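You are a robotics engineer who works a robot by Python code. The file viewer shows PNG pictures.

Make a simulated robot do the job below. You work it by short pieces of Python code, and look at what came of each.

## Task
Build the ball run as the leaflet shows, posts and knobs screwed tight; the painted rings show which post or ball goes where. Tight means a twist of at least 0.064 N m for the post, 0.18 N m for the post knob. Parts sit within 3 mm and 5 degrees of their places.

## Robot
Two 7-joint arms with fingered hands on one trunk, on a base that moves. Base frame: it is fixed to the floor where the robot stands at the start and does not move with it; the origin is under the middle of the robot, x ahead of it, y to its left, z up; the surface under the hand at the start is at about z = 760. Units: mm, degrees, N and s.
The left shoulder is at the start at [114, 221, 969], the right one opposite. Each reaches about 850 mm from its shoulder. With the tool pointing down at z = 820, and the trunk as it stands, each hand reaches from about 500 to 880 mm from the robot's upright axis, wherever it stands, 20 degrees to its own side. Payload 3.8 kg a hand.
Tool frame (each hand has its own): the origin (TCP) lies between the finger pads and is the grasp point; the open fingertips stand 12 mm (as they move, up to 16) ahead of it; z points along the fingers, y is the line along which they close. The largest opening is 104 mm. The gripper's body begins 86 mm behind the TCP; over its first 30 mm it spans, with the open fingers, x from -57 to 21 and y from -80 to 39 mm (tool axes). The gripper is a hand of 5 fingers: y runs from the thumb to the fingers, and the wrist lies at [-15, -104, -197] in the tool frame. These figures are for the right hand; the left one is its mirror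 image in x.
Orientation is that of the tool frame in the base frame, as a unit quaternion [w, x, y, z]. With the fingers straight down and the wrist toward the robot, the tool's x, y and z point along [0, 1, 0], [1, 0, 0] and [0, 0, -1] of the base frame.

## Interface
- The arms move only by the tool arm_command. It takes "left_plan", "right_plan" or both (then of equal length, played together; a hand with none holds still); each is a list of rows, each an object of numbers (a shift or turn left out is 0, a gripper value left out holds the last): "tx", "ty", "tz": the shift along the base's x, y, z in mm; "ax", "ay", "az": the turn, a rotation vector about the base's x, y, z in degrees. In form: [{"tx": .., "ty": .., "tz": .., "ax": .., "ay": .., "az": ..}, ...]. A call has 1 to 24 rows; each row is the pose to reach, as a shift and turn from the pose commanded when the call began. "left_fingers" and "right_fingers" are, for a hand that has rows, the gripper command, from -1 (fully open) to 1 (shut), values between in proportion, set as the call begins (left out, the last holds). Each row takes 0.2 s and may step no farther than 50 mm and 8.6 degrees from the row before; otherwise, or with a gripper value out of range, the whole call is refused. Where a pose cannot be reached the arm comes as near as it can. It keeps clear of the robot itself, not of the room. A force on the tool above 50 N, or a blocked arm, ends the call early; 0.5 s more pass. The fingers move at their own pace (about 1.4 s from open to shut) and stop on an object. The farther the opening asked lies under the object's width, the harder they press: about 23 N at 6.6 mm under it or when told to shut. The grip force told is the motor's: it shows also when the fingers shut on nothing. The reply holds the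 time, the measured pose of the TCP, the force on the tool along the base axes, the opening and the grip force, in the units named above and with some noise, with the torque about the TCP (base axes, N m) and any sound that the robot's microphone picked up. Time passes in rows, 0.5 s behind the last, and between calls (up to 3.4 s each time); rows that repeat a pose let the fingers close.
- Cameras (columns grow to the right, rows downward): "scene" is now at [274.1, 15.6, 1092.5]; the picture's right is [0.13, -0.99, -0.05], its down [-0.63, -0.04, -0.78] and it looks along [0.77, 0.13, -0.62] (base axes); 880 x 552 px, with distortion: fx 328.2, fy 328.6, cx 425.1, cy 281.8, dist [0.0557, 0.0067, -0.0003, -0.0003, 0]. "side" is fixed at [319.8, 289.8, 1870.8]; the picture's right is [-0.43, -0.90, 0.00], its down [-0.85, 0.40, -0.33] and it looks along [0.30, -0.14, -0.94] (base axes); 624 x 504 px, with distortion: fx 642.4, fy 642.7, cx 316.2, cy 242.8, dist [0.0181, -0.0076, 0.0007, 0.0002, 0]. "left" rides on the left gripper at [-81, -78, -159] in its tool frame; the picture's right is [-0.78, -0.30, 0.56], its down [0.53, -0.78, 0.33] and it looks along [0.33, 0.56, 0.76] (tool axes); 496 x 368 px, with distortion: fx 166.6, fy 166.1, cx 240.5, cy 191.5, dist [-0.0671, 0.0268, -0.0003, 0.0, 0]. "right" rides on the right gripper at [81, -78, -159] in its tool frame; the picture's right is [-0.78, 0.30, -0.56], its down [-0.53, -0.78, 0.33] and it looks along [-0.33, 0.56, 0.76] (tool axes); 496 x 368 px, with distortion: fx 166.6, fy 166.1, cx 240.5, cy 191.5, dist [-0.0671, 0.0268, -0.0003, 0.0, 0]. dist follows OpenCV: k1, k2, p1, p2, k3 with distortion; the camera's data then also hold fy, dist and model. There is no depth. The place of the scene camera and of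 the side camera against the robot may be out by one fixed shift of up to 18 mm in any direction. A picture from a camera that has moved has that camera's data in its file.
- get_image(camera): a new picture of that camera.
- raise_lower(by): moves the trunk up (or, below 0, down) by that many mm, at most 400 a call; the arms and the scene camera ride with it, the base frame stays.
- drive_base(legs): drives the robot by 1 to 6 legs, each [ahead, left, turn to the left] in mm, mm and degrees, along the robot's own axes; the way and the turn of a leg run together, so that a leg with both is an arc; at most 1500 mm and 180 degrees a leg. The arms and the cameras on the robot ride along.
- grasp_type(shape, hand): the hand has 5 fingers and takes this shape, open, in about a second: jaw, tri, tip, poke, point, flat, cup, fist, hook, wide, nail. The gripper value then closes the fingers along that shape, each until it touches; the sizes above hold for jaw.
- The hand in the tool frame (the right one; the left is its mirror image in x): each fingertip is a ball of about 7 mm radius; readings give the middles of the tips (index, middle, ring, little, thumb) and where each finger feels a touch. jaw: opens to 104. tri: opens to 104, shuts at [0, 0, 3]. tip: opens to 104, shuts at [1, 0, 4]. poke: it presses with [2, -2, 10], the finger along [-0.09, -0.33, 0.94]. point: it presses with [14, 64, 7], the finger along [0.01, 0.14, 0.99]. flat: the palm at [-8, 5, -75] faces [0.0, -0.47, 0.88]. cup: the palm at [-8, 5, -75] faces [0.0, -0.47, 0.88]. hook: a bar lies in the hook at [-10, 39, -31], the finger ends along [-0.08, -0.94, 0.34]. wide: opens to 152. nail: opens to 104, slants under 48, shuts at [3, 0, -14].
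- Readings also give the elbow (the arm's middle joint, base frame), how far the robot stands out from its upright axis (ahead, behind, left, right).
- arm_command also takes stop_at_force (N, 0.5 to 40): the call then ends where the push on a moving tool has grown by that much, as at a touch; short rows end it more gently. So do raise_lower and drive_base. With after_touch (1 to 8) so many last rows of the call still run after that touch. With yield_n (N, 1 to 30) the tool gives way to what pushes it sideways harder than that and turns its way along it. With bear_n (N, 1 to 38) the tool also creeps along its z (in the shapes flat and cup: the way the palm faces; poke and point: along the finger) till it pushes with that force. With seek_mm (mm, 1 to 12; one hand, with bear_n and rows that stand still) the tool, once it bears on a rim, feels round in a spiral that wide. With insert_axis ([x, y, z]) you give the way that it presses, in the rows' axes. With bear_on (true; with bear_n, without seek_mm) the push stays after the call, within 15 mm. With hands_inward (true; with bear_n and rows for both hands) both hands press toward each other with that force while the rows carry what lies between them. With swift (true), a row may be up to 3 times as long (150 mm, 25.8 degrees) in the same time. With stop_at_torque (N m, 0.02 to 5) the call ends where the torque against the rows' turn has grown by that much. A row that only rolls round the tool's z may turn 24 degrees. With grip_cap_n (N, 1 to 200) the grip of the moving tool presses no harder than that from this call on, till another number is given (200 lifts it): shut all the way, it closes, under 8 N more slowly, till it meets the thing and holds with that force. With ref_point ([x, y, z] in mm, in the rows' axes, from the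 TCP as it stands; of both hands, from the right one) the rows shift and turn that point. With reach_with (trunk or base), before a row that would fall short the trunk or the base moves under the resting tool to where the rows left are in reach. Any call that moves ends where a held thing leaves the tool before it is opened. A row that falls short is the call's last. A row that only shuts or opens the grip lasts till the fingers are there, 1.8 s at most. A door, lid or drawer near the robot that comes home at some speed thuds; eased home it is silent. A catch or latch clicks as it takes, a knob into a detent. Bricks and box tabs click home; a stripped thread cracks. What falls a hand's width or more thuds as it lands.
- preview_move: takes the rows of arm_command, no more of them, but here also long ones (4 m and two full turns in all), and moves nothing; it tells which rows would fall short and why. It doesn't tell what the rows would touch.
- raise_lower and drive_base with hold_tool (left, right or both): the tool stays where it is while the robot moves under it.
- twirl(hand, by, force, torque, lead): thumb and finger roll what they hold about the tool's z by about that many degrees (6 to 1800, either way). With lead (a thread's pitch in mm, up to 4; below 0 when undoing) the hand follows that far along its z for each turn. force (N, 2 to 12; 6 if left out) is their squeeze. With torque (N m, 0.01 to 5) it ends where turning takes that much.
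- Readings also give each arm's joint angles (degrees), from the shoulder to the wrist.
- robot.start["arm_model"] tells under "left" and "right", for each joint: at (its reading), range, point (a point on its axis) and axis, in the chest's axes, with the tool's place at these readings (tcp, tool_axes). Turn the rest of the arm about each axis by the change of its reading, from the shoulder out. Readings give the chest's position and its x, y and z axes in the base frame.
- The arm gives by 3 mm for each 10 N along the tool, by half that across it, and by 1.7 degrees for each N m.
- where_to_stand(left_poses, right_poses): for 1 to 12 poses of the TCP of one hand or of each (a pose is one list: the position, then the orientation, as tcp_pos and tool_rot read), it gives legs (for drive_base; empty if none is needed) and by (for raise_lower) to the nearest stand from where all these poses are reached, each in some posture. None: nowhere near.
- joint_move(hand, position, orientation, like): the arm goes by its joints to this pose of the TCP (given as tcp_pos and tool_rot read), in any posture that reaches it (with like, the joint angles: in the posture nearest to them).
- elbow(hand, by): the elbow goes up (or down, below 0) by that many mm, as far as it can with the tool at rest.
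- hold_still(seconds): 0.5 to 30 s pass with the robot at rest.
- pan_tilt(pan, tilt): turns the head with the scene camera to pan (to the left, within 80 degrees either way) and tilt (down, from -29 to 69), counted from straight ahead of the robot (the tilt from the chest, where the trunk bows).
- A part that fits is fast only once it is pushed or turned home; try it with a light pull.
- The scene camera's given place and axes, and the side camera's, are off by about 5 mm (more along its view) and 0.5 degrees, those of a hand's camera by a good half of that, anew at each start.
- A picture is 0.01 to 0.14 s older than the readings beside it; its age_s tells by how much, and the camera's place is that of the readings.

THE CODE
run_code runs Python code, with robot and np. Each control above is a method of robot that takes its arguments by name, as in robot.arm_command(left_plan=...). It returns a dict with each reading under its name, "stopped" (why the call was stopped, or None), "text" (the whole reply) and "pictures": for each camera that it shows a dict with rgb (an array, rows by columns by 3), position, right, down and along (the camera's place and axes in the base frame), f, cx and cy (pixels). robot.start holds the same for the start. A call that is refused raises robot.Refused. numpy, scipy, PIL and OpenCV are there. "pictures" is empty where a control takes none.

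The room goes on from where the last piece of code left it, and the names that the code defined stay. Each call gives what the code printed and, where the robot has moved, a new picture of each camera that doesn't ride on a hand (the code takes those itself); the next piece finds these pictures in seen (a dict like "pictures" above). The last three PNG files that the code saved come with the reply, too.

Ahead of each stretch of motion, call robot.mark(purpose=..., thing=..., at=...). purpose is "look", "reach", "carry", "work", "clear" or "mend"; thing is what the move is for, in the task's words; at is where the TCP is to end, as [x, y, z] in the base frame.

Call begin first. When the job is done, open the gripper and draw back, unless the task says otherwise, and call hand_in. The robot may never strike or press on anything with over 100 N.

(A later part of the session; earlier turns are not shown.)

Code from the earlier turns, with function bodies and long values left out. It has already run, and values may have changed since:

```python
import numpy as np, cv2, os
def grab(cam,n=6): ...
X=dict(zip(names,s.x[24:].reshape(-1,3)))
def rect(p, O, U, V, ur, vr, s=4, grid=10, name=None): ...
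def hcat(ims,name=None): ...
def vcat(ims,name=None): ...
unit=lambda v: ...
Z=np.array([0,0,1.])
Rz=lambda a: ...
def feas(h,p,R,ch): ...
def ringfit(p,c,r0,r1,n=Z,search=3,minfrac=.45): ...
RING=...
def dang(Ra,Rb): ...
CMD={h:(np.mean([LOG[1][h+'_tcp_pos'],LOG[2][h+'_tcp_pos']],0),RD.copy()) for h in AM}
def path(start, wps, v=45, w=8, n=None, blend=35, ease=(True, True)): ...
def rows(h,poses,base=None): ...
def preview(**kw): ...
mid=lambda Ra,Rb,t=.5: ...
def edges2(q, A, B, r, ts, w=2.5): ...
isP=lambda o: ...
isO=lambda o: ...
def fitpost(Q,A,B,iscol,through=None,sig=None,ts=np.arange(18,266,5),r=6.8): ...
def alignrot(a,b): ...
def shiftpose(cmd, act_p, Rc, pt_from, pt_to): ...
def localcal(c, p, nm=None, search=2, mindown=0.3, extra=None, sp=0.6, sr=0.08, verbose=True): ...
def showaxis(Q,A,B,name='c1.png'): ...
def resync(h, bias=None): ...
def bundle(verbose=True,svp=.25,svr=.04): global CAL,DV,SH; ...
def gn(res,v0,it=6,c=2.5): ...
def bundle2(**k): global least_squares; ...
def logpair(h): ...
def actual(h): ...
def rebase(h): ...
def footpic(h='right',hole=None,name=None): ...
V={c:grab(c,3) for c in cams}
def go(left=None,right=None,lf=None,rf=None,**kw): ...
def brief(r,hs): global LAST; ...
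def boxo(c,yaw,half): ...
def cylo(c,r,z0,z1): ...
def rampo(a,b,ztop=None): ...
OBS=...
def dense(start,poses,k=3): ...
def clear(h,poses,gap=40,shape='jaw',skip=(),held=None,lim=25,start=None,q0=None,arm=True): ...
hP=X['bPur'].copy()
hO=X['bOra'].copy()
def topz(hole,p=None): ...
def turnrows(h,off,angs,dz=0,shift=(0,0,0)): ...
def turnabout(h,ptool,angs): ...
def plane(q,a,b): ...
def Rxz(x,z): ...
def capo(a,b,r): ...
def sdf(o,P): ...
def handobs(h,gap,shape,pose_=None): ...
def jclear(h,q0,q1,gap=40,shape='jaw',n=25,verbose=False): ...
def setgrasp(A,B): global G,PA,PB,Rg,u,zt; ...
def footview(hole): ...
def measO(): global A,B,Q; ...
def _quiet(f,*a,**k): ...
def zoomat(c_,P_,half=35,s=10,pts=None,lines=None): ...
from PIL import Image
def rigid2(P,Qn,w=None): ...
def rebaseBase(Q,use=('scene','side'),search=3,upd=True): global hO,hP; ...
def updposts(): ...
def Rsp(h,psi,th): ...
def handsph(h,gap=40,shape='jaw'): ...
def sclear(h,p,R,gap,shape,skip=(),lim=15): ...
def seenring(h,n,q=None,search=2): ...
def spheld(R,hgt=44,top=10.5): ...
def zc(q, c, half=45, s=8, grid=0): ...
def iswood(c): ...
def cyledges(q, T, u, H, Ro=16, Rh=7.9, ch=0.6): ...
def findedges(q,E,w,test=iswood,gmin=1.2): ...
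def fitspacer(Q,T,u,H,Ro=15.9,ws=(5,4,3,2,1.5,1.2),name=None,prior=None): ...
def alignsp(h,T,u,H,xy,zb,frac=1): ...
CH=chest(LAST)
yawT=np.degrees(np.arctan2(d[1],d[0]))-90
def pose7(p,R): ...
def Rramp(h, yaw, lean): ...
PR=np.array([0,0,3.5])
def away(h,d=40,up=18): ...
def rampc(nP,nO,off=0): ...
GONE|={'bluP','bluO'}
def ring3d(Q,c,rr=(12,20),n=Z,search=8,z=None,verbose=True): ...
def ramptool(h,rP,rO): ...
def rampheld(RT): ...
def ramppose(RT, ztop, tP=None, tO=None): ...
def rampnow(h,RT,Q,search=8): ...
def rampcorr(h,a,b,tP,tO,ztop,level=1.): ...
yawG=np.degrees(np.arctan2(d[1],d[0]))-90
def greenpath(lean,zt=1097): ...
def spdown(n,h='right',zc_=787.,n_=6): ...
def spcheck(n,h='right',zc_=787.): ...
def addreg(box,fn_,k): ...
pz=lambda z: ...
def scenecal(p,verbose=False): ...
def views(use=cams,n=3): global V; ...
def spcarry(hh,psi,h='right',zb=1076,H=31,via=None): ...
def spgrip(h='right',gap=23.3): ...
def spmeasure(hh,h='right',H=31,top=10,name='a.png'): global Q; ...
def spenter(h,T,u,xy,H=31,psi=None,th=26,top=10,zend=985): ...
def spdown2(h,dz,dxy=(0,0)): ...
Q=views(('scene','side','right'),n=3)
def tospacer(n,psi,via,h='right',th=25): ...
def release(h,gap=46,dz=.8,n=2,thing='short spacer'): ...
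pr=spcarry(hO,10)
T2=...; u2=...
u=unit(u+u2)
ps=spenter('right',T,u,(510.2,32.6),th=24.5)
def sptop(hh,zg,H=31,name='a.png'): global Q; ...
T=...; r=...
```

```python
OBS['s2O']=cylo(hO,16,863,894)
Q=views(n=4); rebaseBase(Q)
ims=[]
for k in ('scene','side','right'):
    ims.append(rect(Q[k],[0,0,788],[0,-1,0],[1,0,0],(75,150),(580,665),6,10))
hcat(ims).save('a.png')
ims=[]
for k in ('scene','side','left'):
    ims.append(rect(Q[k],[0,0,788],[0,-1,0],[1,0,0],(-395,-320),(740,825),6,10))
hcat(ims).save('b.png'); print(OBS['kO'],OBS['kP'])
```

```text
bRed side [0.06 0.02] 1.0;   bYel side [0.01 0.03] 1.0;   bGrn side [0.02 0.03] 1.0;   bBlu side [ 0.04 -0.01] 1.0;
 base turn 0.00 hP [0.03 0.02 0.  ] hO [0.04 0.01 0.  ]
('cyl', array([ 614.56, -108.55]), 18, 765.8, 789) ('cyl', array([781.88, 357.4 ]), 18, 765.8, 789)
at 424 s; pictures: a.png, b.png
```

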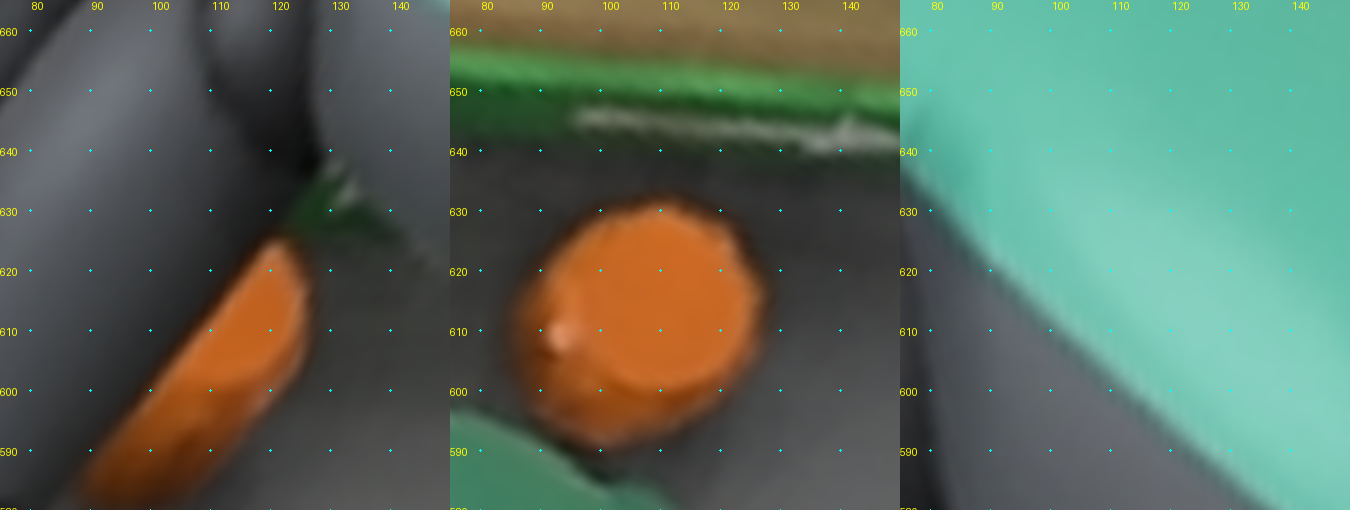

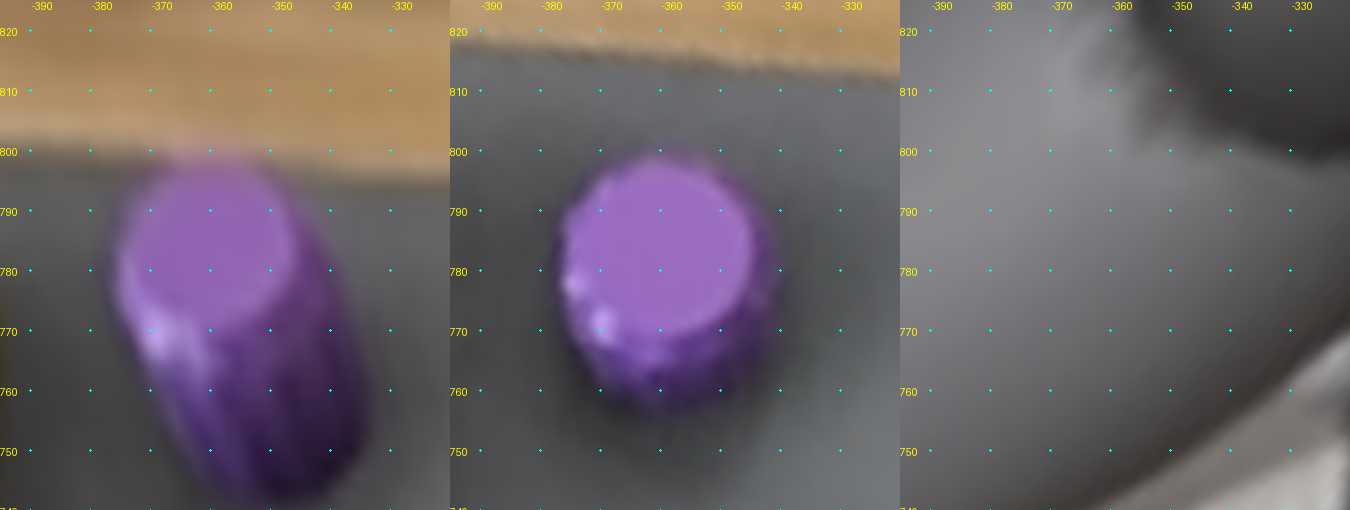

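```python
X['kO']=np.array([614.0,-110.1,788.8]); X['kP']=np.array([783.2,360.3,788.8]); OBS['kO']=cylo(X['kO'],17.5,765.8,788.8); OBS['kP']=cylo(X['kP'],17.5,765.8,788.8)
RG=Rramp('right',yawG,-16)
for off in (-8,-4,0):
    cG=rampc('grnP','grnO',off); pG=np.r_[cG[:2],781.5]-RG@PR+RG[:,1]*1.5
    print(off,cG.round(1),sclear('right',pG,RG,60,'jaw',lim=20))
cG=rampc('grnP','grnO',-3); pG=np.r_[cG[:2],781.5]-RG@PR+RG[:,1]*1.5; hovG=pG+[0,0,58]
a=away('right',42,16)
pr=path(CMD['right'],[(a[0],a[1],1.8),(np.array([580,-95,905.]),mid(a[1],RG,.35)),(hovG+[-8,0,22],RG),(hovG,RG,1.5)],v=42,w=7.5,blend=30); print(len(pr))
clear('right',pr,gap=46,shape='tri',lim=45); preview(right=pr); print(sclear('right',hovG,RG,104,'jaw',lim=40))
```

```text
-8 [ 671.1 -122.5  795.8] {'kO': (-1.4, 22), 'green': (4.0, 22), 'table': (6.1, 0), 'red': (8.7, 1)}
-4 [ 670.8 -126.5  795.8] {'kO': (0.1, 22), 'green': (4.0, 22), 'table': (6.1, 0), 'red': (8.5, 1)}
0 [ 670.5 -130.5  795.8] {'kO': (2.2, 22), 'green': (4.0, 22), 'table': (6.1, 0), 'red': (8.4, 1)}
11
clear right {'s2O': (6.0, 0, 0), 'blue': (13.3, 0, 4), 'postO': (15.0, 0, 0), 'green': (34.1, 10, 0), 'red': (43.9, 10, 0), 's1O': (44.3, 0, 4)} nS 32 ('ikerr 0.0', [84, 52, -82, 96, 41, -74, 50])
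PREVIEW ['every row is in reach']
{'red': (34.1, 0)}
at 424 s; pictures: scene, side
```

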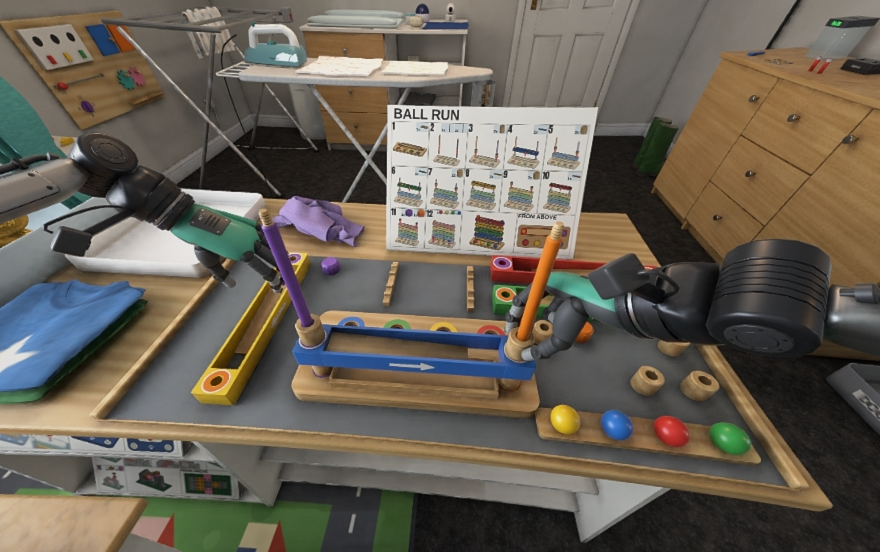

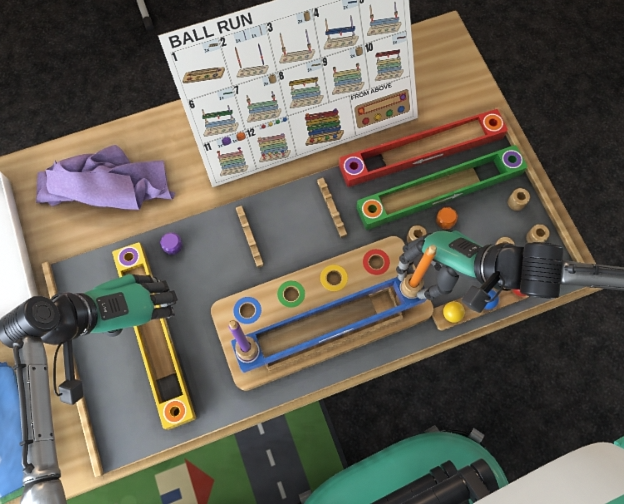

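```python
cG=rampc('grnP','grnO',1.5); pG=np.r_[cG[:2],781.5]-RG@PR+RG[:,1]*1.0; hovG=pG+[0,0,58]
pr=path(CMD['right'],[(a[0],a[1],1.8),(np.array([580,-95,905.]),mid(a[1],RG,.35)),(hovG+[-8,0,22],RG),(hovG-[0,1,1],RG,1.5)],v=42,w=7.5,blend=30)
rel=release('right',dz=0)
robot.mark(purpose='reach',thing='green ramp',at=[float(v) for v in hovG])
r=go(right=rel+pr+[pr[-1]],rf=48)
r=robot.grasp_type(shape='jaw',hand='right'); brief(r,['right'])
Q=views(); print('act-cmd',(actual('right')[0]-CMD['right'][0]).round(2),dang(actual('right')[1],CMD['right'][1]).round(2))
for n in ('grnO','grnP','redP','redO','sA'):
    for c_ in ('scene','side','right'):
        f=ringfit(Q[c_],X[n],*RING[n],search=2); print(n,c_,None if f is None else ((f[0]-X[n]).round(2),round(f[1],2)))
Image.fromarray(V['right']['rgb']).resize((992,736)).save('c.png')
```

```text
t 428.1  
  right [ 670.7 -129.7  841.9] err [-0.74  2.38  0.04] [-0.  -0.1  0.2] F [0.4, 0.0, -0.3]  M [-0.01, 0.01, -0.01] gap 47.0 grip 0.0 q [83, 53, -82, 97, 41, -73, 49] touch 
t 429.0  
  right [ 670.8 -129.7  842. ] err [-0.64  2.38  0.14] [ 0.1 -0.1  0.2] F [0.0, 0.4, -0.6]  M [-0.01, 0.02, 0.02] gap 94.6 grip 0.0 q [83, 53, -82, 97, 41, -73, 49] touch 
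act-cmd [-0.17  0.95  0.39] [-0.01 -0.14  0.21]
grnO scene (array([-0.13,  0.06,  0.  ]), np.float64(1.0))
grnO side (array([-0.11, -0.02,  0.  ]), np.float64(1.0))
grnO right (array([-0.41, -1.12,  0.  ]), np.float64(1.0))
grnP scene (array([0.11, 0.28, 0.  ]), np.float64(1.0))
grnP side (array([0.06, 0.25, 0.  ]), np.float64(1.0))
grnP right None
redP scene (array([0.15, 0.31, 0.  ]), np.float64(1.0))
redP side (array([0.02, 0.06, 0.  ]), np.float64(1.0))
redP right (array([-0.14, -0.87,  0.  ]), np.float64(1.0))
redO scene (array([0.13, 0.1 , 0.  ]), np.float64(1.0))
redO side (array([-0.01,  0.06,  0.  ]), np.float64(1.0))
redO right None
sA scene (array([ 0.09, -0.08,  0.  ]), np.float64(1.0))
sA side (array([-0.2 , -0.36,  0.  ]), np.float64(1.0))
sA right (array([-0.23, -1.31,  0.  ]), np.float64(1.0))
at 438 s; pictures: scene, side, c.png
```

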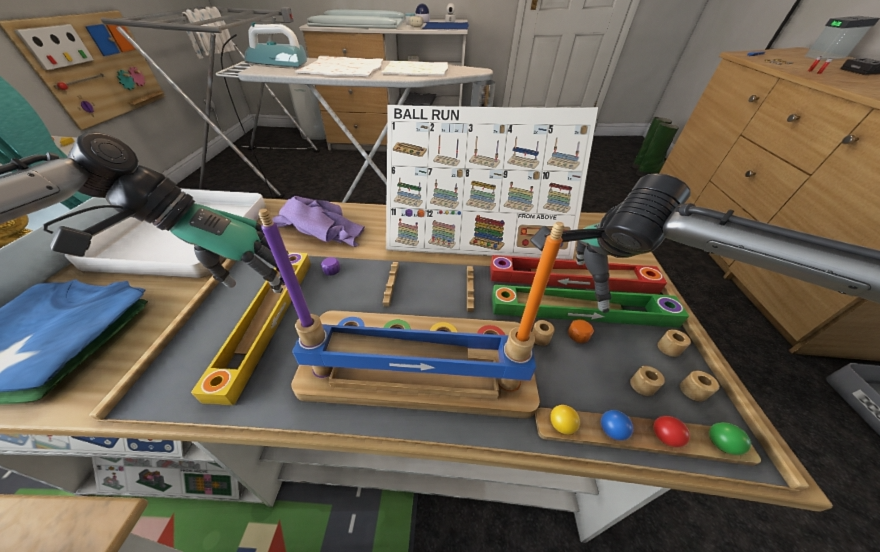

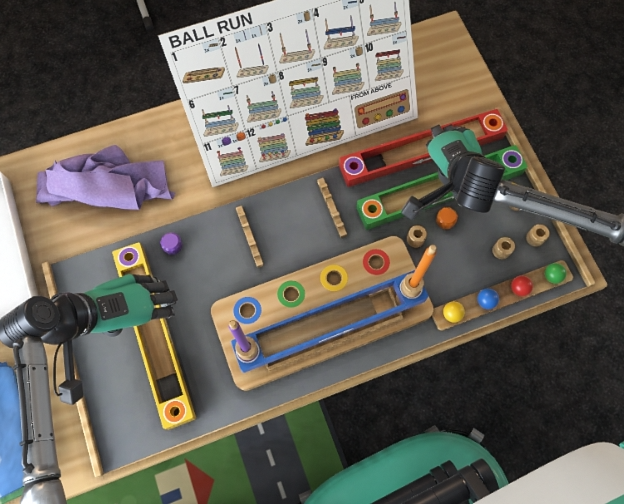

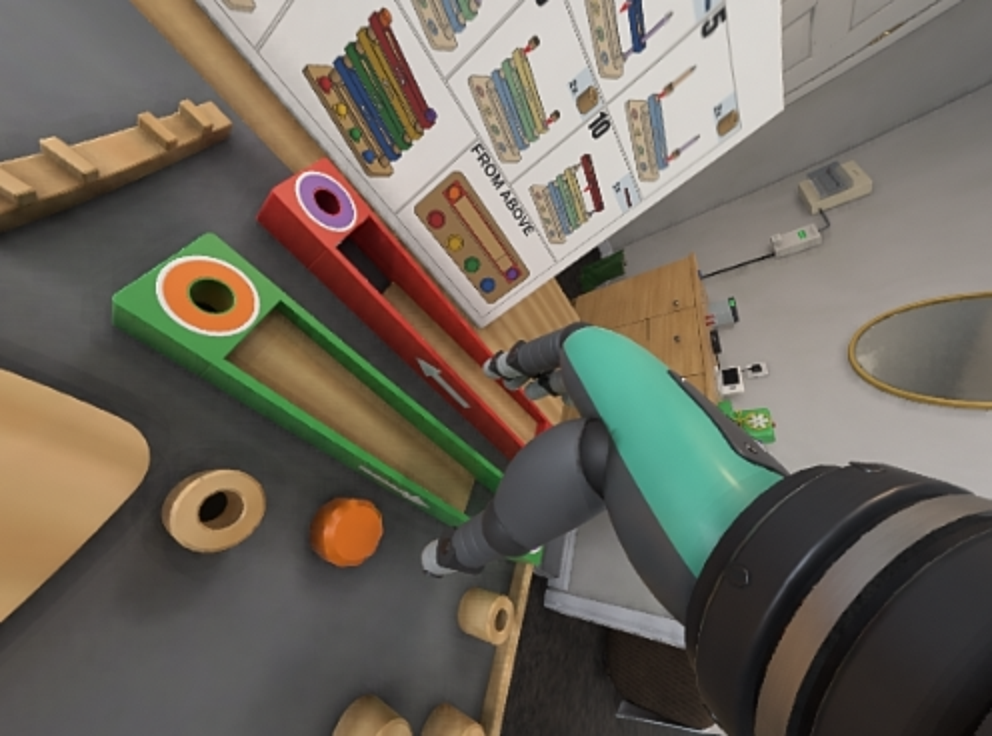

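```python
pa,Ra=actual('right'); p,R=CMD['right']; tgt=pG+[-.3,-1.1,-.5]; d=tgt-pa; print(d)
pr=path(CMD['right'],[(p+d*[1,1,.45],R),(p+d,R,1.8)],v=16,n=7,blend=10)
r=go(right=pr+[pr[-1]],rf=58)
Q=views(); pa,Ra=actual('right'); f=ringfit(Q['right'],X['grnO'],*RING['grnO'],search=2)
print(pa,'O in tool',Ra.T@(f[0]-pa),r['right_fingertips'])
hcat([zc(Q[k],tgt+[-25,5,0],50,5) for k in ('scene','side','right')]).save('a.png')
```

```text
[ -0.12  -1.1  -57.88]
t 442.3  
  right [ 671.4 -132.8  784.3] err [0.08 0.37 0.32] [-0.  -0.1  0.2] F [-0.1, 0.1, -0.4]  M [-0.03, 0.0, -0.02] gap 57.9 grip 0.1 q [79, 52, -85, 93, 36, -68, 53] touch 
[ 672.54 -131.84  783.55] O in tool [131.74  -1.09 -50.52] [[5.7, 36.6, 3.7], [-11.1, 35.6, 4.3], [-26.7, 36.4, 0.3], [-42.7, 37.8, -11.2], [0.3, -37.1, 3.4]]
at 442 s; pictures: scene, side, a.png
```

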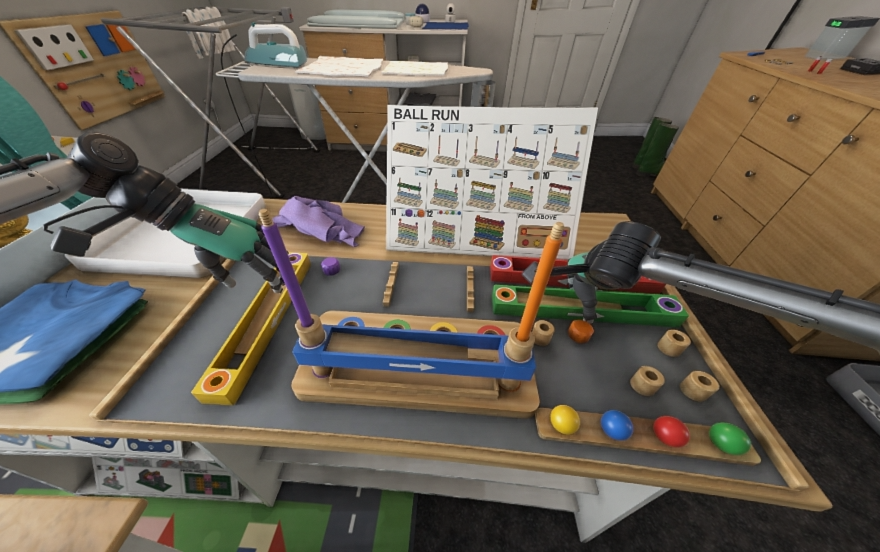

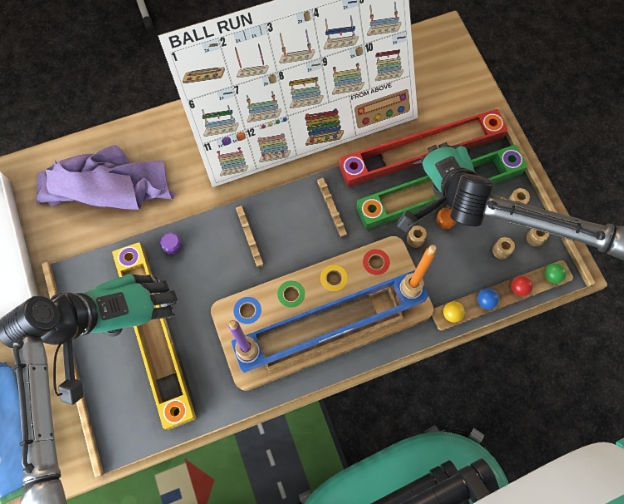

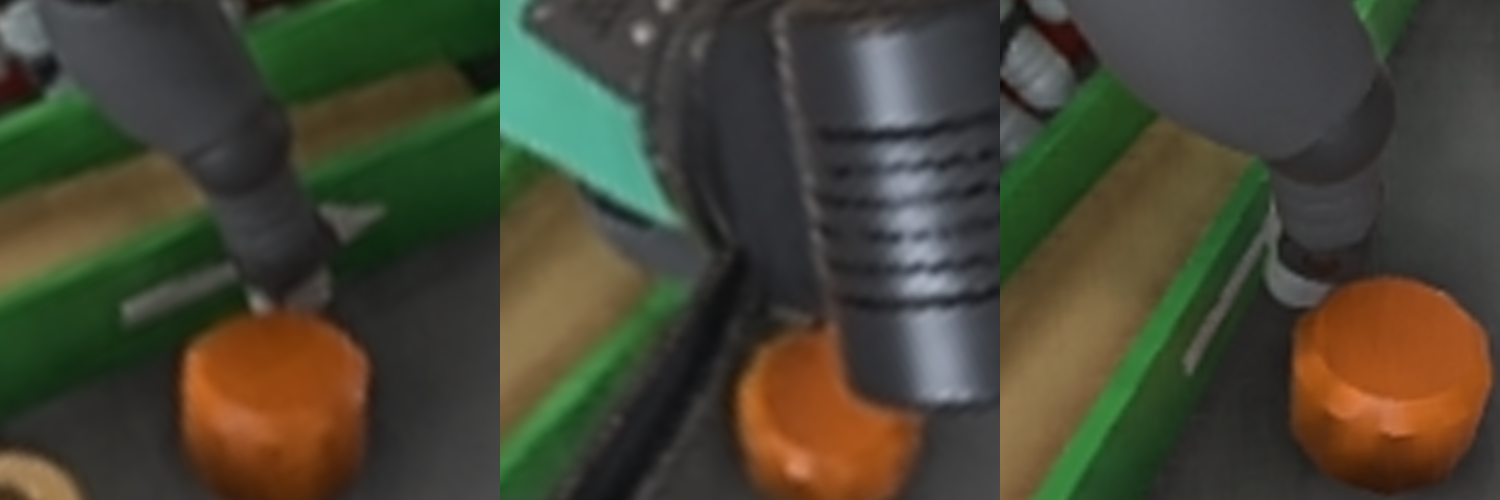

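```python
r=go(right=[CMD['right']]*4,rf=38)
Q=views(); GONE|={'grnO','grnP'}
rP=ring3d({k:Q[k] for k in ('scene','side')},X['grnP'],z=795.8); rO=ring3d(Q,X['grnO'],z=795.8); print(np.linalg.norm(rP-rO))
RT=ramptool('right',rP,rO); print(RT); OBS.pop('green',None)
def segd(P,a,b):
    t_=np.clip((P-a)@(b-a)/((b-a)@(b-a)),0,1); return np.linalg.norm(P-a-t_[:,None]*(b-a),axis=1)
def armclear(h,ps,H,tr):
    o=[]
    for (p_,R_),t_ in zip(ps,tr):
        P=H[:,:3]@R_.T+p_; pts=t_[3]
        o.append(round(float(min((segd(P,pts[1],pts[3])-60).min(),(segd(P,pts[3],pts[5])-42).min(),(np.linalg.norm(P-pts[3],axis=1)-75).min())-19)))
    return o
e,Re=ramppose(RT,1110); p,R=CMD['right']; e=e-[0,1,.8]
dy=(np.degrees(np.arctan2(*(Re@R.T)[[1,0],0])))%360; print(dy,dang(Rz(dy)@R,Re)); Rr=lambda f:Rz(dy*f)@R
w=[(p+[0,0,55],R,1.6),(np.array([625,-160,890.]),Rr(.17)),(np.array([580,-175,940.]),Rr(.45)),(np.array([555,-175,1010.]),Rr(.72)),(np.array([535,-150,1115.]),Rr(.9)),(np.array([522,0,1135.]),Rr(.98)),(e+[0,-25,24],Re,1.2),(e,Re,2.5)]
pr=path(CMD['right'],w,v=42,w=7.8,blend=45); H=rampheld(RT); print(len(pr))
tr=clear('right',pr,gap=46,held=H,lim=70); print([t_[0].round().astype(int).tolist() for t_ in tr[::3]]); print('arm',armclear('right',pr,H,tr)); print([t_[3][3].round().tolist() for t_ in tr[::4]])
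print([round(float(min((sdf(OBS[k],H[:,:3]@R_.T+p_)-19).min() for k in ('postP','postO')))) for p_,R_ in pr])
preview(right=pr)
```

```text
t 444.2  
  right [ 670.2 -133.3  785.3] err [-1.12 -0.13  1.32] [ 0. -0.  0.] F [1.3, 1.0, 0.7] [0.54, 0.14, 0.52] M [0.04, 0.02, 0.01] gap 42.1 grip 13.6 q [79, 52, -85, 93, 36, -68, 53] touch [[6.0, 22.7, 4.5], [-10.7, 22.8, 4.1], [-27.6, 22.9, 0.1], None, [0.4, -27.0, 2.9]]
   ring [ 657.46 -269.57  795.8 ] [('scene', np.float64(1.0), 0.02), ('side', np.float64(1.0), 0.02)]
   ring [681.08   8.62 795.8 ] [('scene', np.float64(1.0), 0.3), ('side', np.float64(1.0), 0.3), ('right', np.float64(1.0), 0.64)]
279.1862681499638
(array([-135.93,   -1.18,   25.72]), array([132.69,  -0.99, -50.37]), array([-0.27, -0.  , -0.96]))
180.4952971881191 [ 0.18 -0.01 -0.  ]
35
clear right {'table': (0.7, 0, 32), 'rail': (4.8, 0, 59), 'kO': (8.8, 0, 23), 'postP': (13.4, 34, 59), 'postO': (13.5, 34, 33), 'red': (13.7, 0, 1), 'sF': (28.0, 0, 56), 'sA': (28.3, 0, 38), 'base': (28.6, 0, 34), 'blue': (32.8, 6, 32), 's2O': (41.1, 7, 33), 's1O': (61.0, 6, 32)} nS 60 ('ikerr 1.8', [123, 11, -98, 60, 151, -108, -122])
[[80, 52, -84, 94, 37, -69, 52], [84, 60, -81, 103, 46, -67, 39], [86, 74, -79, 110, 64, -55, 8], [86, 79, -76, 107, 90, -52, -30], [87, 80, -73, 101, 112, -62, -64], [89, 75, -69, 92, 121, -80, -86], [93, 67, -67, 81, 125, -100, -102], [118, 58, -91, 72, 136, -114, -119], [150, 38, -141, 69, 163, -114, -145], [141, 30, -121, 69, 162, -114, -136], [132, 19, -108, 64, 159, -110, -128], [125, 12, -100, 60, 153, -108, -123]]
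arm [157, 157, 157, 157, 157, 157, 157, 157, 157, 157, 157, 157, 157, 157, 155, 142, 127, 113, 100, 88, 73, 85, 107, 126, 123, 121, 117, 111, 109, 107, 105, 103, 103, 104, 103]
[[313.0, -282.0, 1048.0], [264.0, -324.0, 1079.0], [209.0, -350.0, 1099.0], [200.0, -353.0, 1104.0], [236.0, -340.0, 1105.0], [289.0, -311.0, 1120.0], [293.0, -237.0, 1285.0], [344.0, -179.0, 1272.0], [382.0, -106.0, 1243.0]]
[137, 137, 124, 97, 72, 55, 51, 51, 60, 77, 99, 122, 145, 161, 172, 178, 180, 177, 169, 155, 134, 111, 88, 71, 56, 48, 48, 50, 47, 44, 41, 37, 27, 18, 13]
PREVIEW ['right hand would fall short: row 22, 23, 24 (row 22: joint 3, 6 at its end (1 is at the shoulder); short by 8.0 mm and 97.0 degrees; another posture of the arm reaches the last pose; with reach_with the robot looks for a place from which the rows are in reach)']
at 444 s; pictures: scene, side
```

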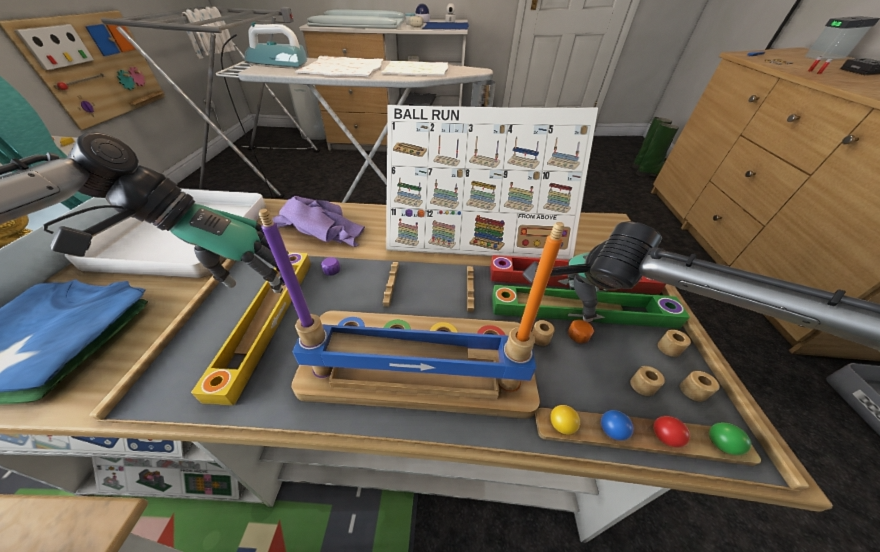

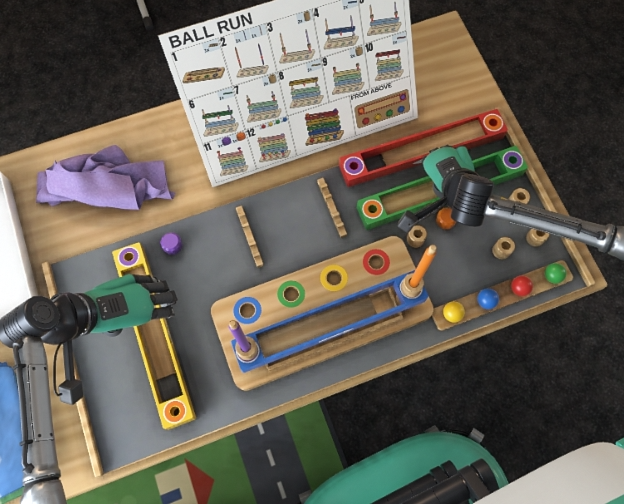

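```python
def trial(w):
    pr=path(CMD['right'],w,v=42,w=7.8,blend=45); print('rows',len(pr))
    tr=clear('right',pr,gap=46,held=H,lim=50,skip=('table','rail','kO','red')); print([t_[0].round().astype(int).tolist() for t_ in tr[9::3]]); print('arm',armclear('right',pr,H,tr)[8:])
    print('posts',[round(float(min((sdf(OBS[k],H[:,:3]@R_.T+p_)-19).min() for k in ('postP','postO')))) for p_,R_ in pr])
    preview(right=pr); return pr
pr1=trial([(p+[0,0,55],R,1.6),(np.array([630,-160,930.]),Rr(.15)),(np.array([575,-160,1060.]),Rr(.42)),(np.array([535,-80,1130.]),Rr(.64)),(np.array([522,60,1138.]),Rr(.86)),(e+[0,-20,26],Rr(.98),1.2),(e,Re,2.5)])
pr2=trial([(p+[0,0,55],R,1.6),(np.array([630,-160,930.]),Rr(.15)),(np.array([580,-150,1070.]),Rr(.38)),(np.array([545,-40,1135.]),Rr(.56)),(np.array([525,100,1138.]),Rr(.80)),(e+[0,-5,26],Rr(.97),1.2),(e,Re,2.5)])
```

```text
rows 29
clear right {'postP': (13.4, 28, 59), 'postO': (13.5, 28, 33), 'sF': (28.0, 0, 56), 'sA': (28.3, 0, 38), 'base': (28.6, 0, 34)} nS 60 ('ikerr 0.0', [112, 11, -77, 60, 135, -114, -114])
[[95, 77, -69, 107, 95, -66, -28], [98, 74, -64, 100, 112, -79, -53], [102, 66, -61, 94, 122, -92, -66], [104, 53, -60, 88, 128, -102, -76], [106, 37, -62, 80, 131, -109, -87], [109, 21, -67, 68, 133, -114, -101], [112, 11, -77, 60, 136, -114, -113]]
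arm [157, 157, 157, 156, 151, 142, 128, 114, 98, 86, 77, 69, 61, 54, 49, 49, 53, 64, 70, 73, 75]
posts [137, 137, 123, 96, 72, 56, 51, 48, 56, 73, 94, 117, 128, 127, 122, 114, 105, 91, 72, 58, 52, 53, 53, 49, 44, 39, 29, 19, 13]
PREVIEW ["right hand would fall short: row 24 (row 24: the arm would meet the robot's body; short by 2.0 mm and 101.0 degrees; another posture of the arm reaches the last pose; with reach_with the robot looks for a place from which the rows are in reach)"]
rows 29
clear right {'postP': (13.4, 28, 59), 'postO': (13.5, 28, 33), 'sF': (28.0, 0, 56), 'sA': (28.3, 0, 38), 'base': (28.6, 0, 34)} nS 60 ('ikerr 0.0', [112, 11, -77, 60, 135, -114, -113])
[[96, 76, -68, 107, 94, -68, -25], [101, 70, -63, 102, 110, -80, -45], [105, 58, -61, 97, 119, -89, -55], [105, 44, -61, 90, 124, -95, -67], [106, 29, -62, 79, 128, -103, -81], [107, 17, -64, 67, 129, -112, -96], [112, 11, -76, 60, 135, -114, -112]]
arm [157, 157, 157, 155, 151, 146, 138, 129, 120, 111, 101, 91, 81, 72, 64, 57, 54, 57, 66, 71, 74]
posts [137, 137, 124, 96, 72, 56, 49, 44, 50, 65, 85, 98, 94, 87, 79, 71, 60, 54, 53, 53, 54, 55, 52, 48, 44, 40, 30, 19, 13]
PREVIEW ["right hand would fall short: row 24 (row 24: the arm would meet the robot's body; short by 2.0 mm and 102.0 degrees; another posture of the arm reaches the last pose; with reach_with the robot looks for a place from which the rows are in reach)"]
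at 444 s; pictures: scene, side
```

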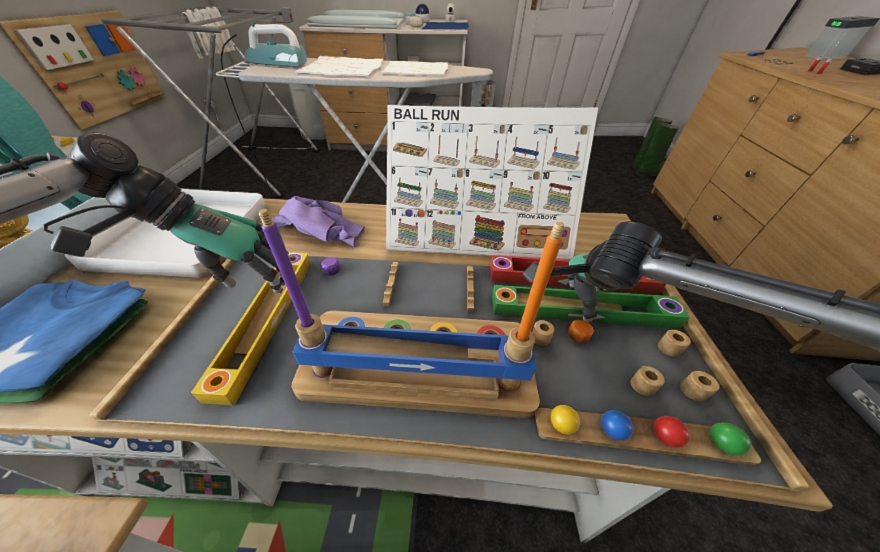

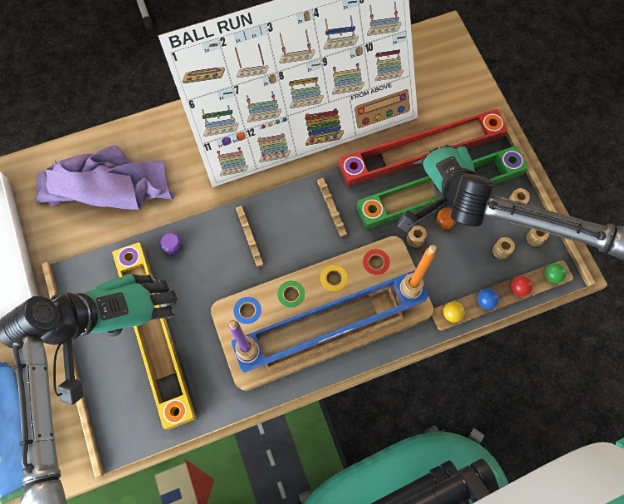

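```python
def preview2(h,ps):
    if len(ps)>24: ps=[ps[int(round(i))] for i in np.linspace(0,len(ps)-1,24)]
    rs=rows(h,ps); prev=np.zeros(3)
    for q_ in rs:
        v=np.array([q_.get(k,0) for k in('ax','ay','az')]); n_=np.linalg.norm(v)
        if n_>1:
            v2=v*(n_-360)/n_
            if np.linalg.norm(v2-prev)<np.linalg.norm(v-prev): v=v2
        q_['ax'],q_['ay'],q_['az']=[float(x) for x in v]; prev=v
    r_=robot.preview_move(**{h+'_plan':rs}); print('PREVIEW',[l for l in r_['text'].split('\n') if 'fingertips' not in l])
preview2('right',pr2)
preview2('right',pr2[1::2]+[pr2[-1]]+[(e-[0,0,z_],Re) for z_ in (30,60,100,140,187)])
```

```text
PREVIEW ['every row is in reach']
PREVIEW ['every row is in reach']
at 444 s; pictures: scene, side
```

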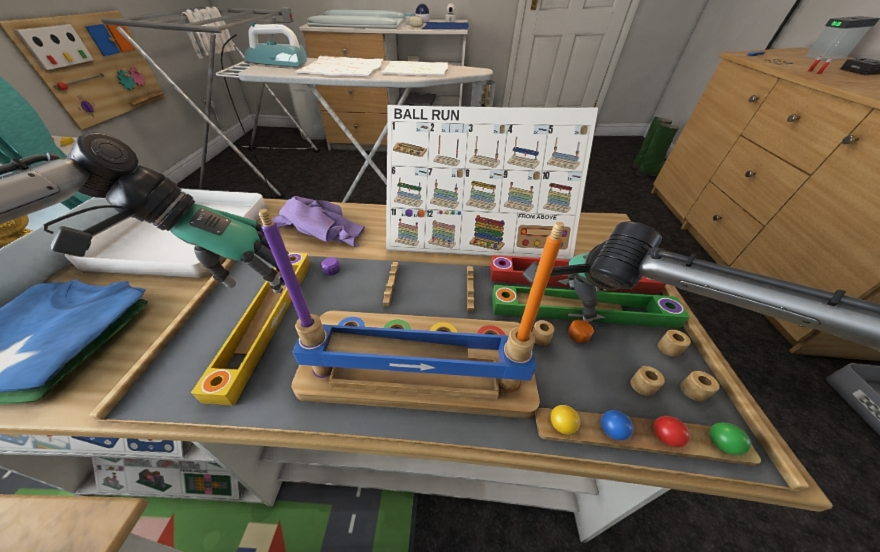

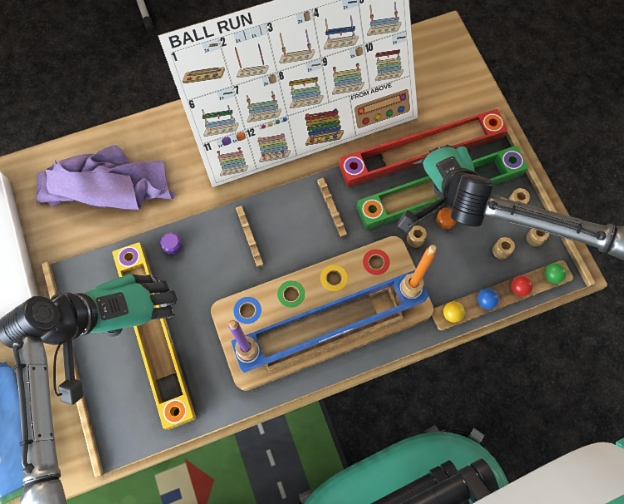

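```python
robot.mark(purpose='carry',thing='green ramp',at=[float(v) for v in e])
r=go(right=[CMD['right']]+pr2[:13],rf=34.5)
Q=views(); a,b=rampnow('right',RT,Q,search=10); print(r['right_elbow'])
Image.fromarray(V['right']['rgb']).resize((992,736)).save('c.png')
```

```text
t 447.5  
  right [ 566.7 -112.9 1092.1] err [-1.94  1.41  1.01] [-0.2 -0.3  0.1] F [0.2, -0.3, -0.6]  M [-0.01, 0.02, 0.0] gap 39.3 grip 17.1 q [98, 70, -60, 102, 109, -81, -44] touch [[5.6, 23.5, 4.4], [-11.6, 22.8, 4.2], [-27.3, 23.1, 0.2], None, [0.4, -26.2, 3.7]]
   ring [ 698.34 -153.43 1110.31] [('side', np.float64(1.0), 0.27), ('right', np.float64(0.96), 0.27)]
   ring [ 432.53  -72.01 1096.15] [('scene', np.float64(1.0), 0.5), ('side', np.float64(1.0), 0.79), ('right', np.float64(1.0), 1.07)]
P in tool [-136.7   -4.7   22.1] was [-135.9   -1.2   25.7]
O in tool [133.8   3.7 -42.9] was [132.7  -1.  -50.4]
[245.9, -325.7, 1128.8]
at 447 s; pictures: scene, side, c.png
```

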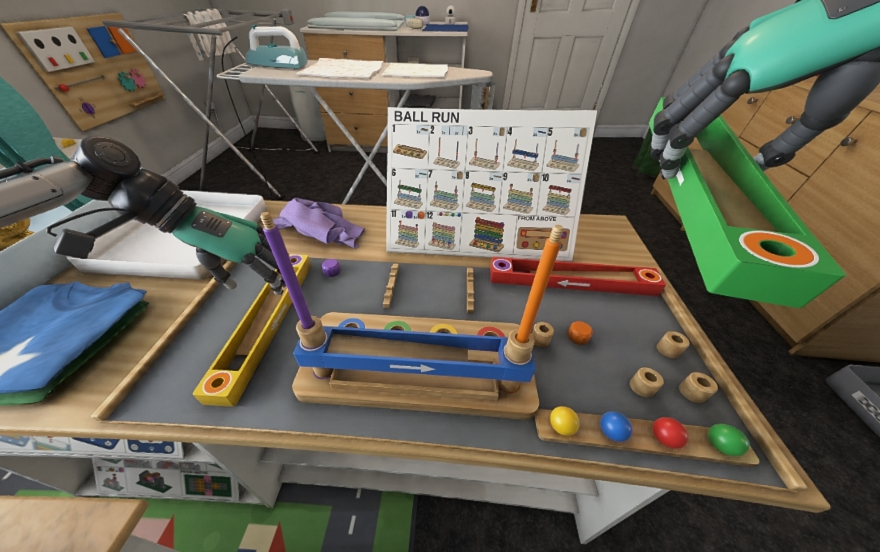

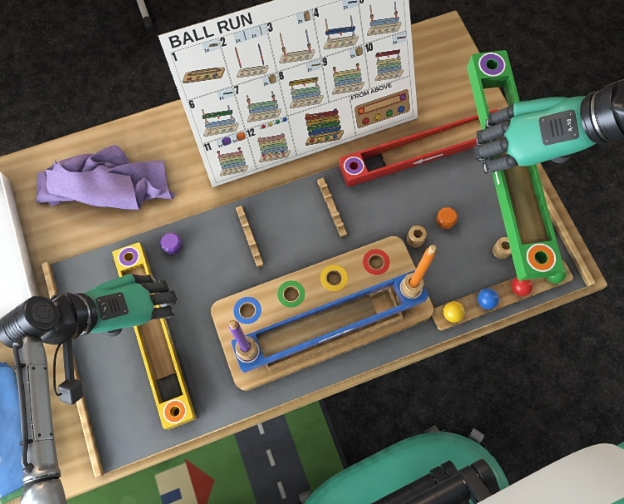

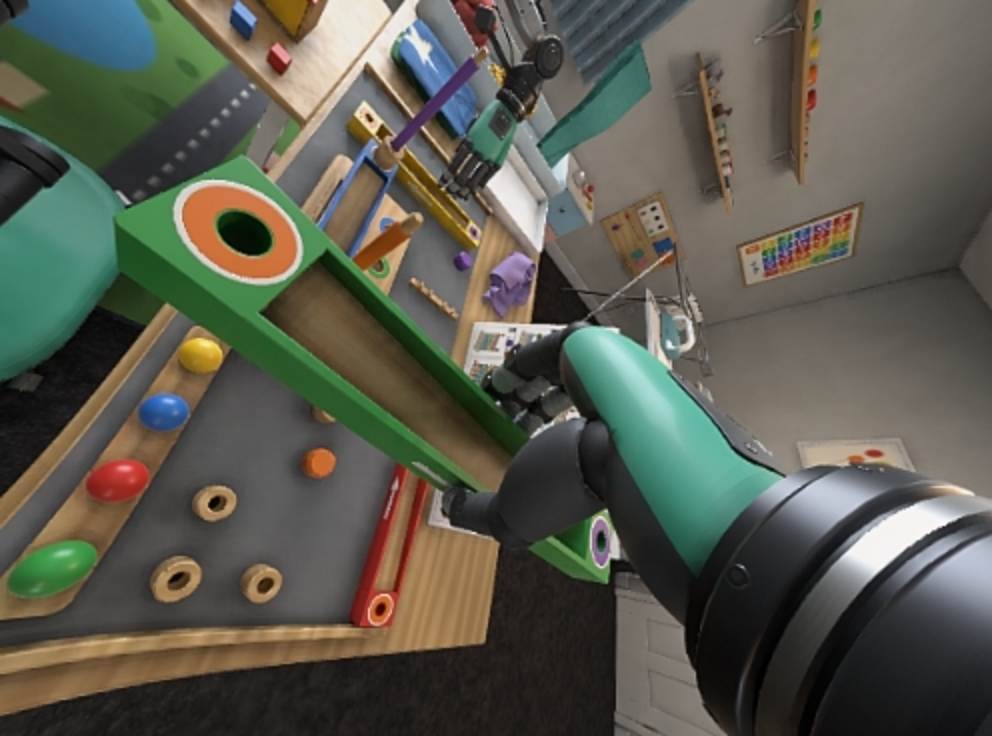

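```python
pa,Ra=actual('right'); P_,O_=Ra.T@(a-pa),Ra.T@(b-pa); RT=(P_,O_,RT[2]); H=rampheld(RT)
e,Re=ramppose(RT,1113); e=e-[-.5,1,.8]; p,R=CMD['right']; print(Re.T@Z)
pr=trial([(np.array([545,-40,1138.]),mid(R,Re,.28)),(np.array([525,100,1142.]),mid(R,Re,.67)),(e+[0,-5,26],mid(R,Re,.95),1.2),(e,Re,2.5)])
for l_ in (-12,-10,-8):
    print(l_,(lambda b:b and (int(b[0]),b[1].round().astype(int).tolist()))(feas('right',e,Rramp('right',yawT+180,l_),CH)))
```

```text
[-0.23  0.   -0.97]
rows 17
clear right {'postP': (16.3, 16, 59), 'postO': (16.5, 16, 33)} nS 60 ('ikerr 0.0', [118, 9, -88, 57, 143, -114, -119])
[[106, 27, -61, 76, 127, -107, -82], [110, 15, -68, 64, 131, -114, -99], [118, 9, -87, 57, 143, -114, -117]]
arm [75, 66, 58, 53, 57, 70, 80, 86, 89]
posts [89, 85, 80, 76, 66, 57, 54, 55, 56, 56, 53, 50, 47, 43, 34, 22, 16]
PREVIEW ['every row is in reach']
-12 (5, [128, 8, -105, 57, -24, 110, 56])
-10 (4, [129, 6, -107, 55, -23, 111, 56])
-8 (2, [129, 4, -109, 54, -22, 112, 56])
at 447 s; pictures: scene, side
```

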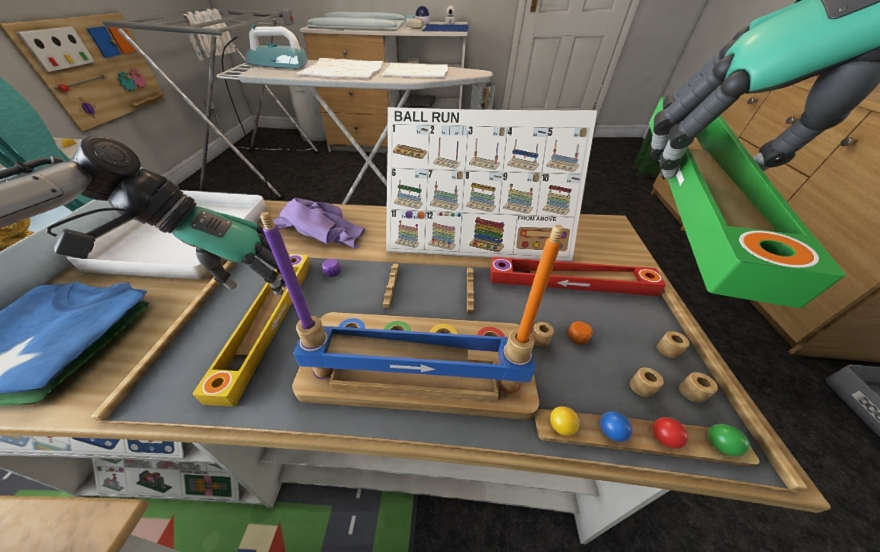

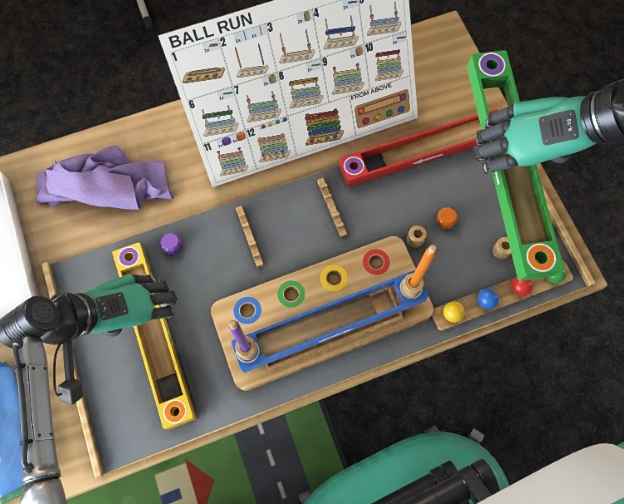

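```python
r=go(right=pr+[pr[-1]]); print(r['right_elbow'])
Q=views(n=3); Q2={k:Q[k] for k in ('scene','side')}; a,b=rampnow('right',RT,Q2,search=8); a3,b3=rampnow('right',RT,Q,search=8)
print('act-cmd',(actual('right')[0]-CMD['right'][0]).round(2),dang(actual('right')[1],CMD['right'][1]))
vcat([hcat([zc(Q[k],np.r_[hh[:2],1085.],50,5) for k in ('scene','side','right')]) for hh in (hP,hO)],'a.png')
```

```text
t 452.1  
  right [ 520.8  172.7 1101. ] err [-0.24  0.91 -0.71] [ 0.3 -0.3  0. ] F [0.3, -0.7, -2.0]  M [0.02, -0.01, -0.02] gap 39.7 grip 18.2 q [116, 9, -83, 57, 139, -115, -116] touch [[6.2, 23.6, 4.8], [-11.1, 23.7, 3.8], [-26.3, 22.3, -0.1], None, [0.2, -25.3, 3.1]]
[405.4, -78.5, 1197.7]
   ring [ 530.06  311.89 1110.59] [('scene', np.float64(1.0), 0.09), ('side', np.float64(1.0), 0.09)]
   ring [ 515.29   33.12 1111.2 ] [('scene', np.float64(1.0), 0.07), ('side', np.float64(1.0), 0.07)]
P in tool [-138.7   -3.3   24.9] was [-136.7   -4.7   22.1]
O in tool [132.3  -0.3 -42.3] was [133.8   3.7 -42.9]
   ring [ 530.06  311.88 1110.59] [('scene', np.float64(1.0), 0.09), ('side', np.float64(1.0), 0.09)]
   ring [ 514.98   32.53 1111.59] [('scene', np.float64(1.0), 0.84), ('side', np.float64(1.0), 0.67), ('right', np.float64(1.0), 1.5)]
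P in tool [-138.7   -3.3   24.9] was [-136.7   -4.7   22.1]
O in tool [132.8   0.  -42.8] was [133.8   3.7 -42.9]
act-cmd [-0.14 -0.23 -0.05] [ 0.27 -0.31  0.09]
at 452 s; pictures: scene, side, a.png
```

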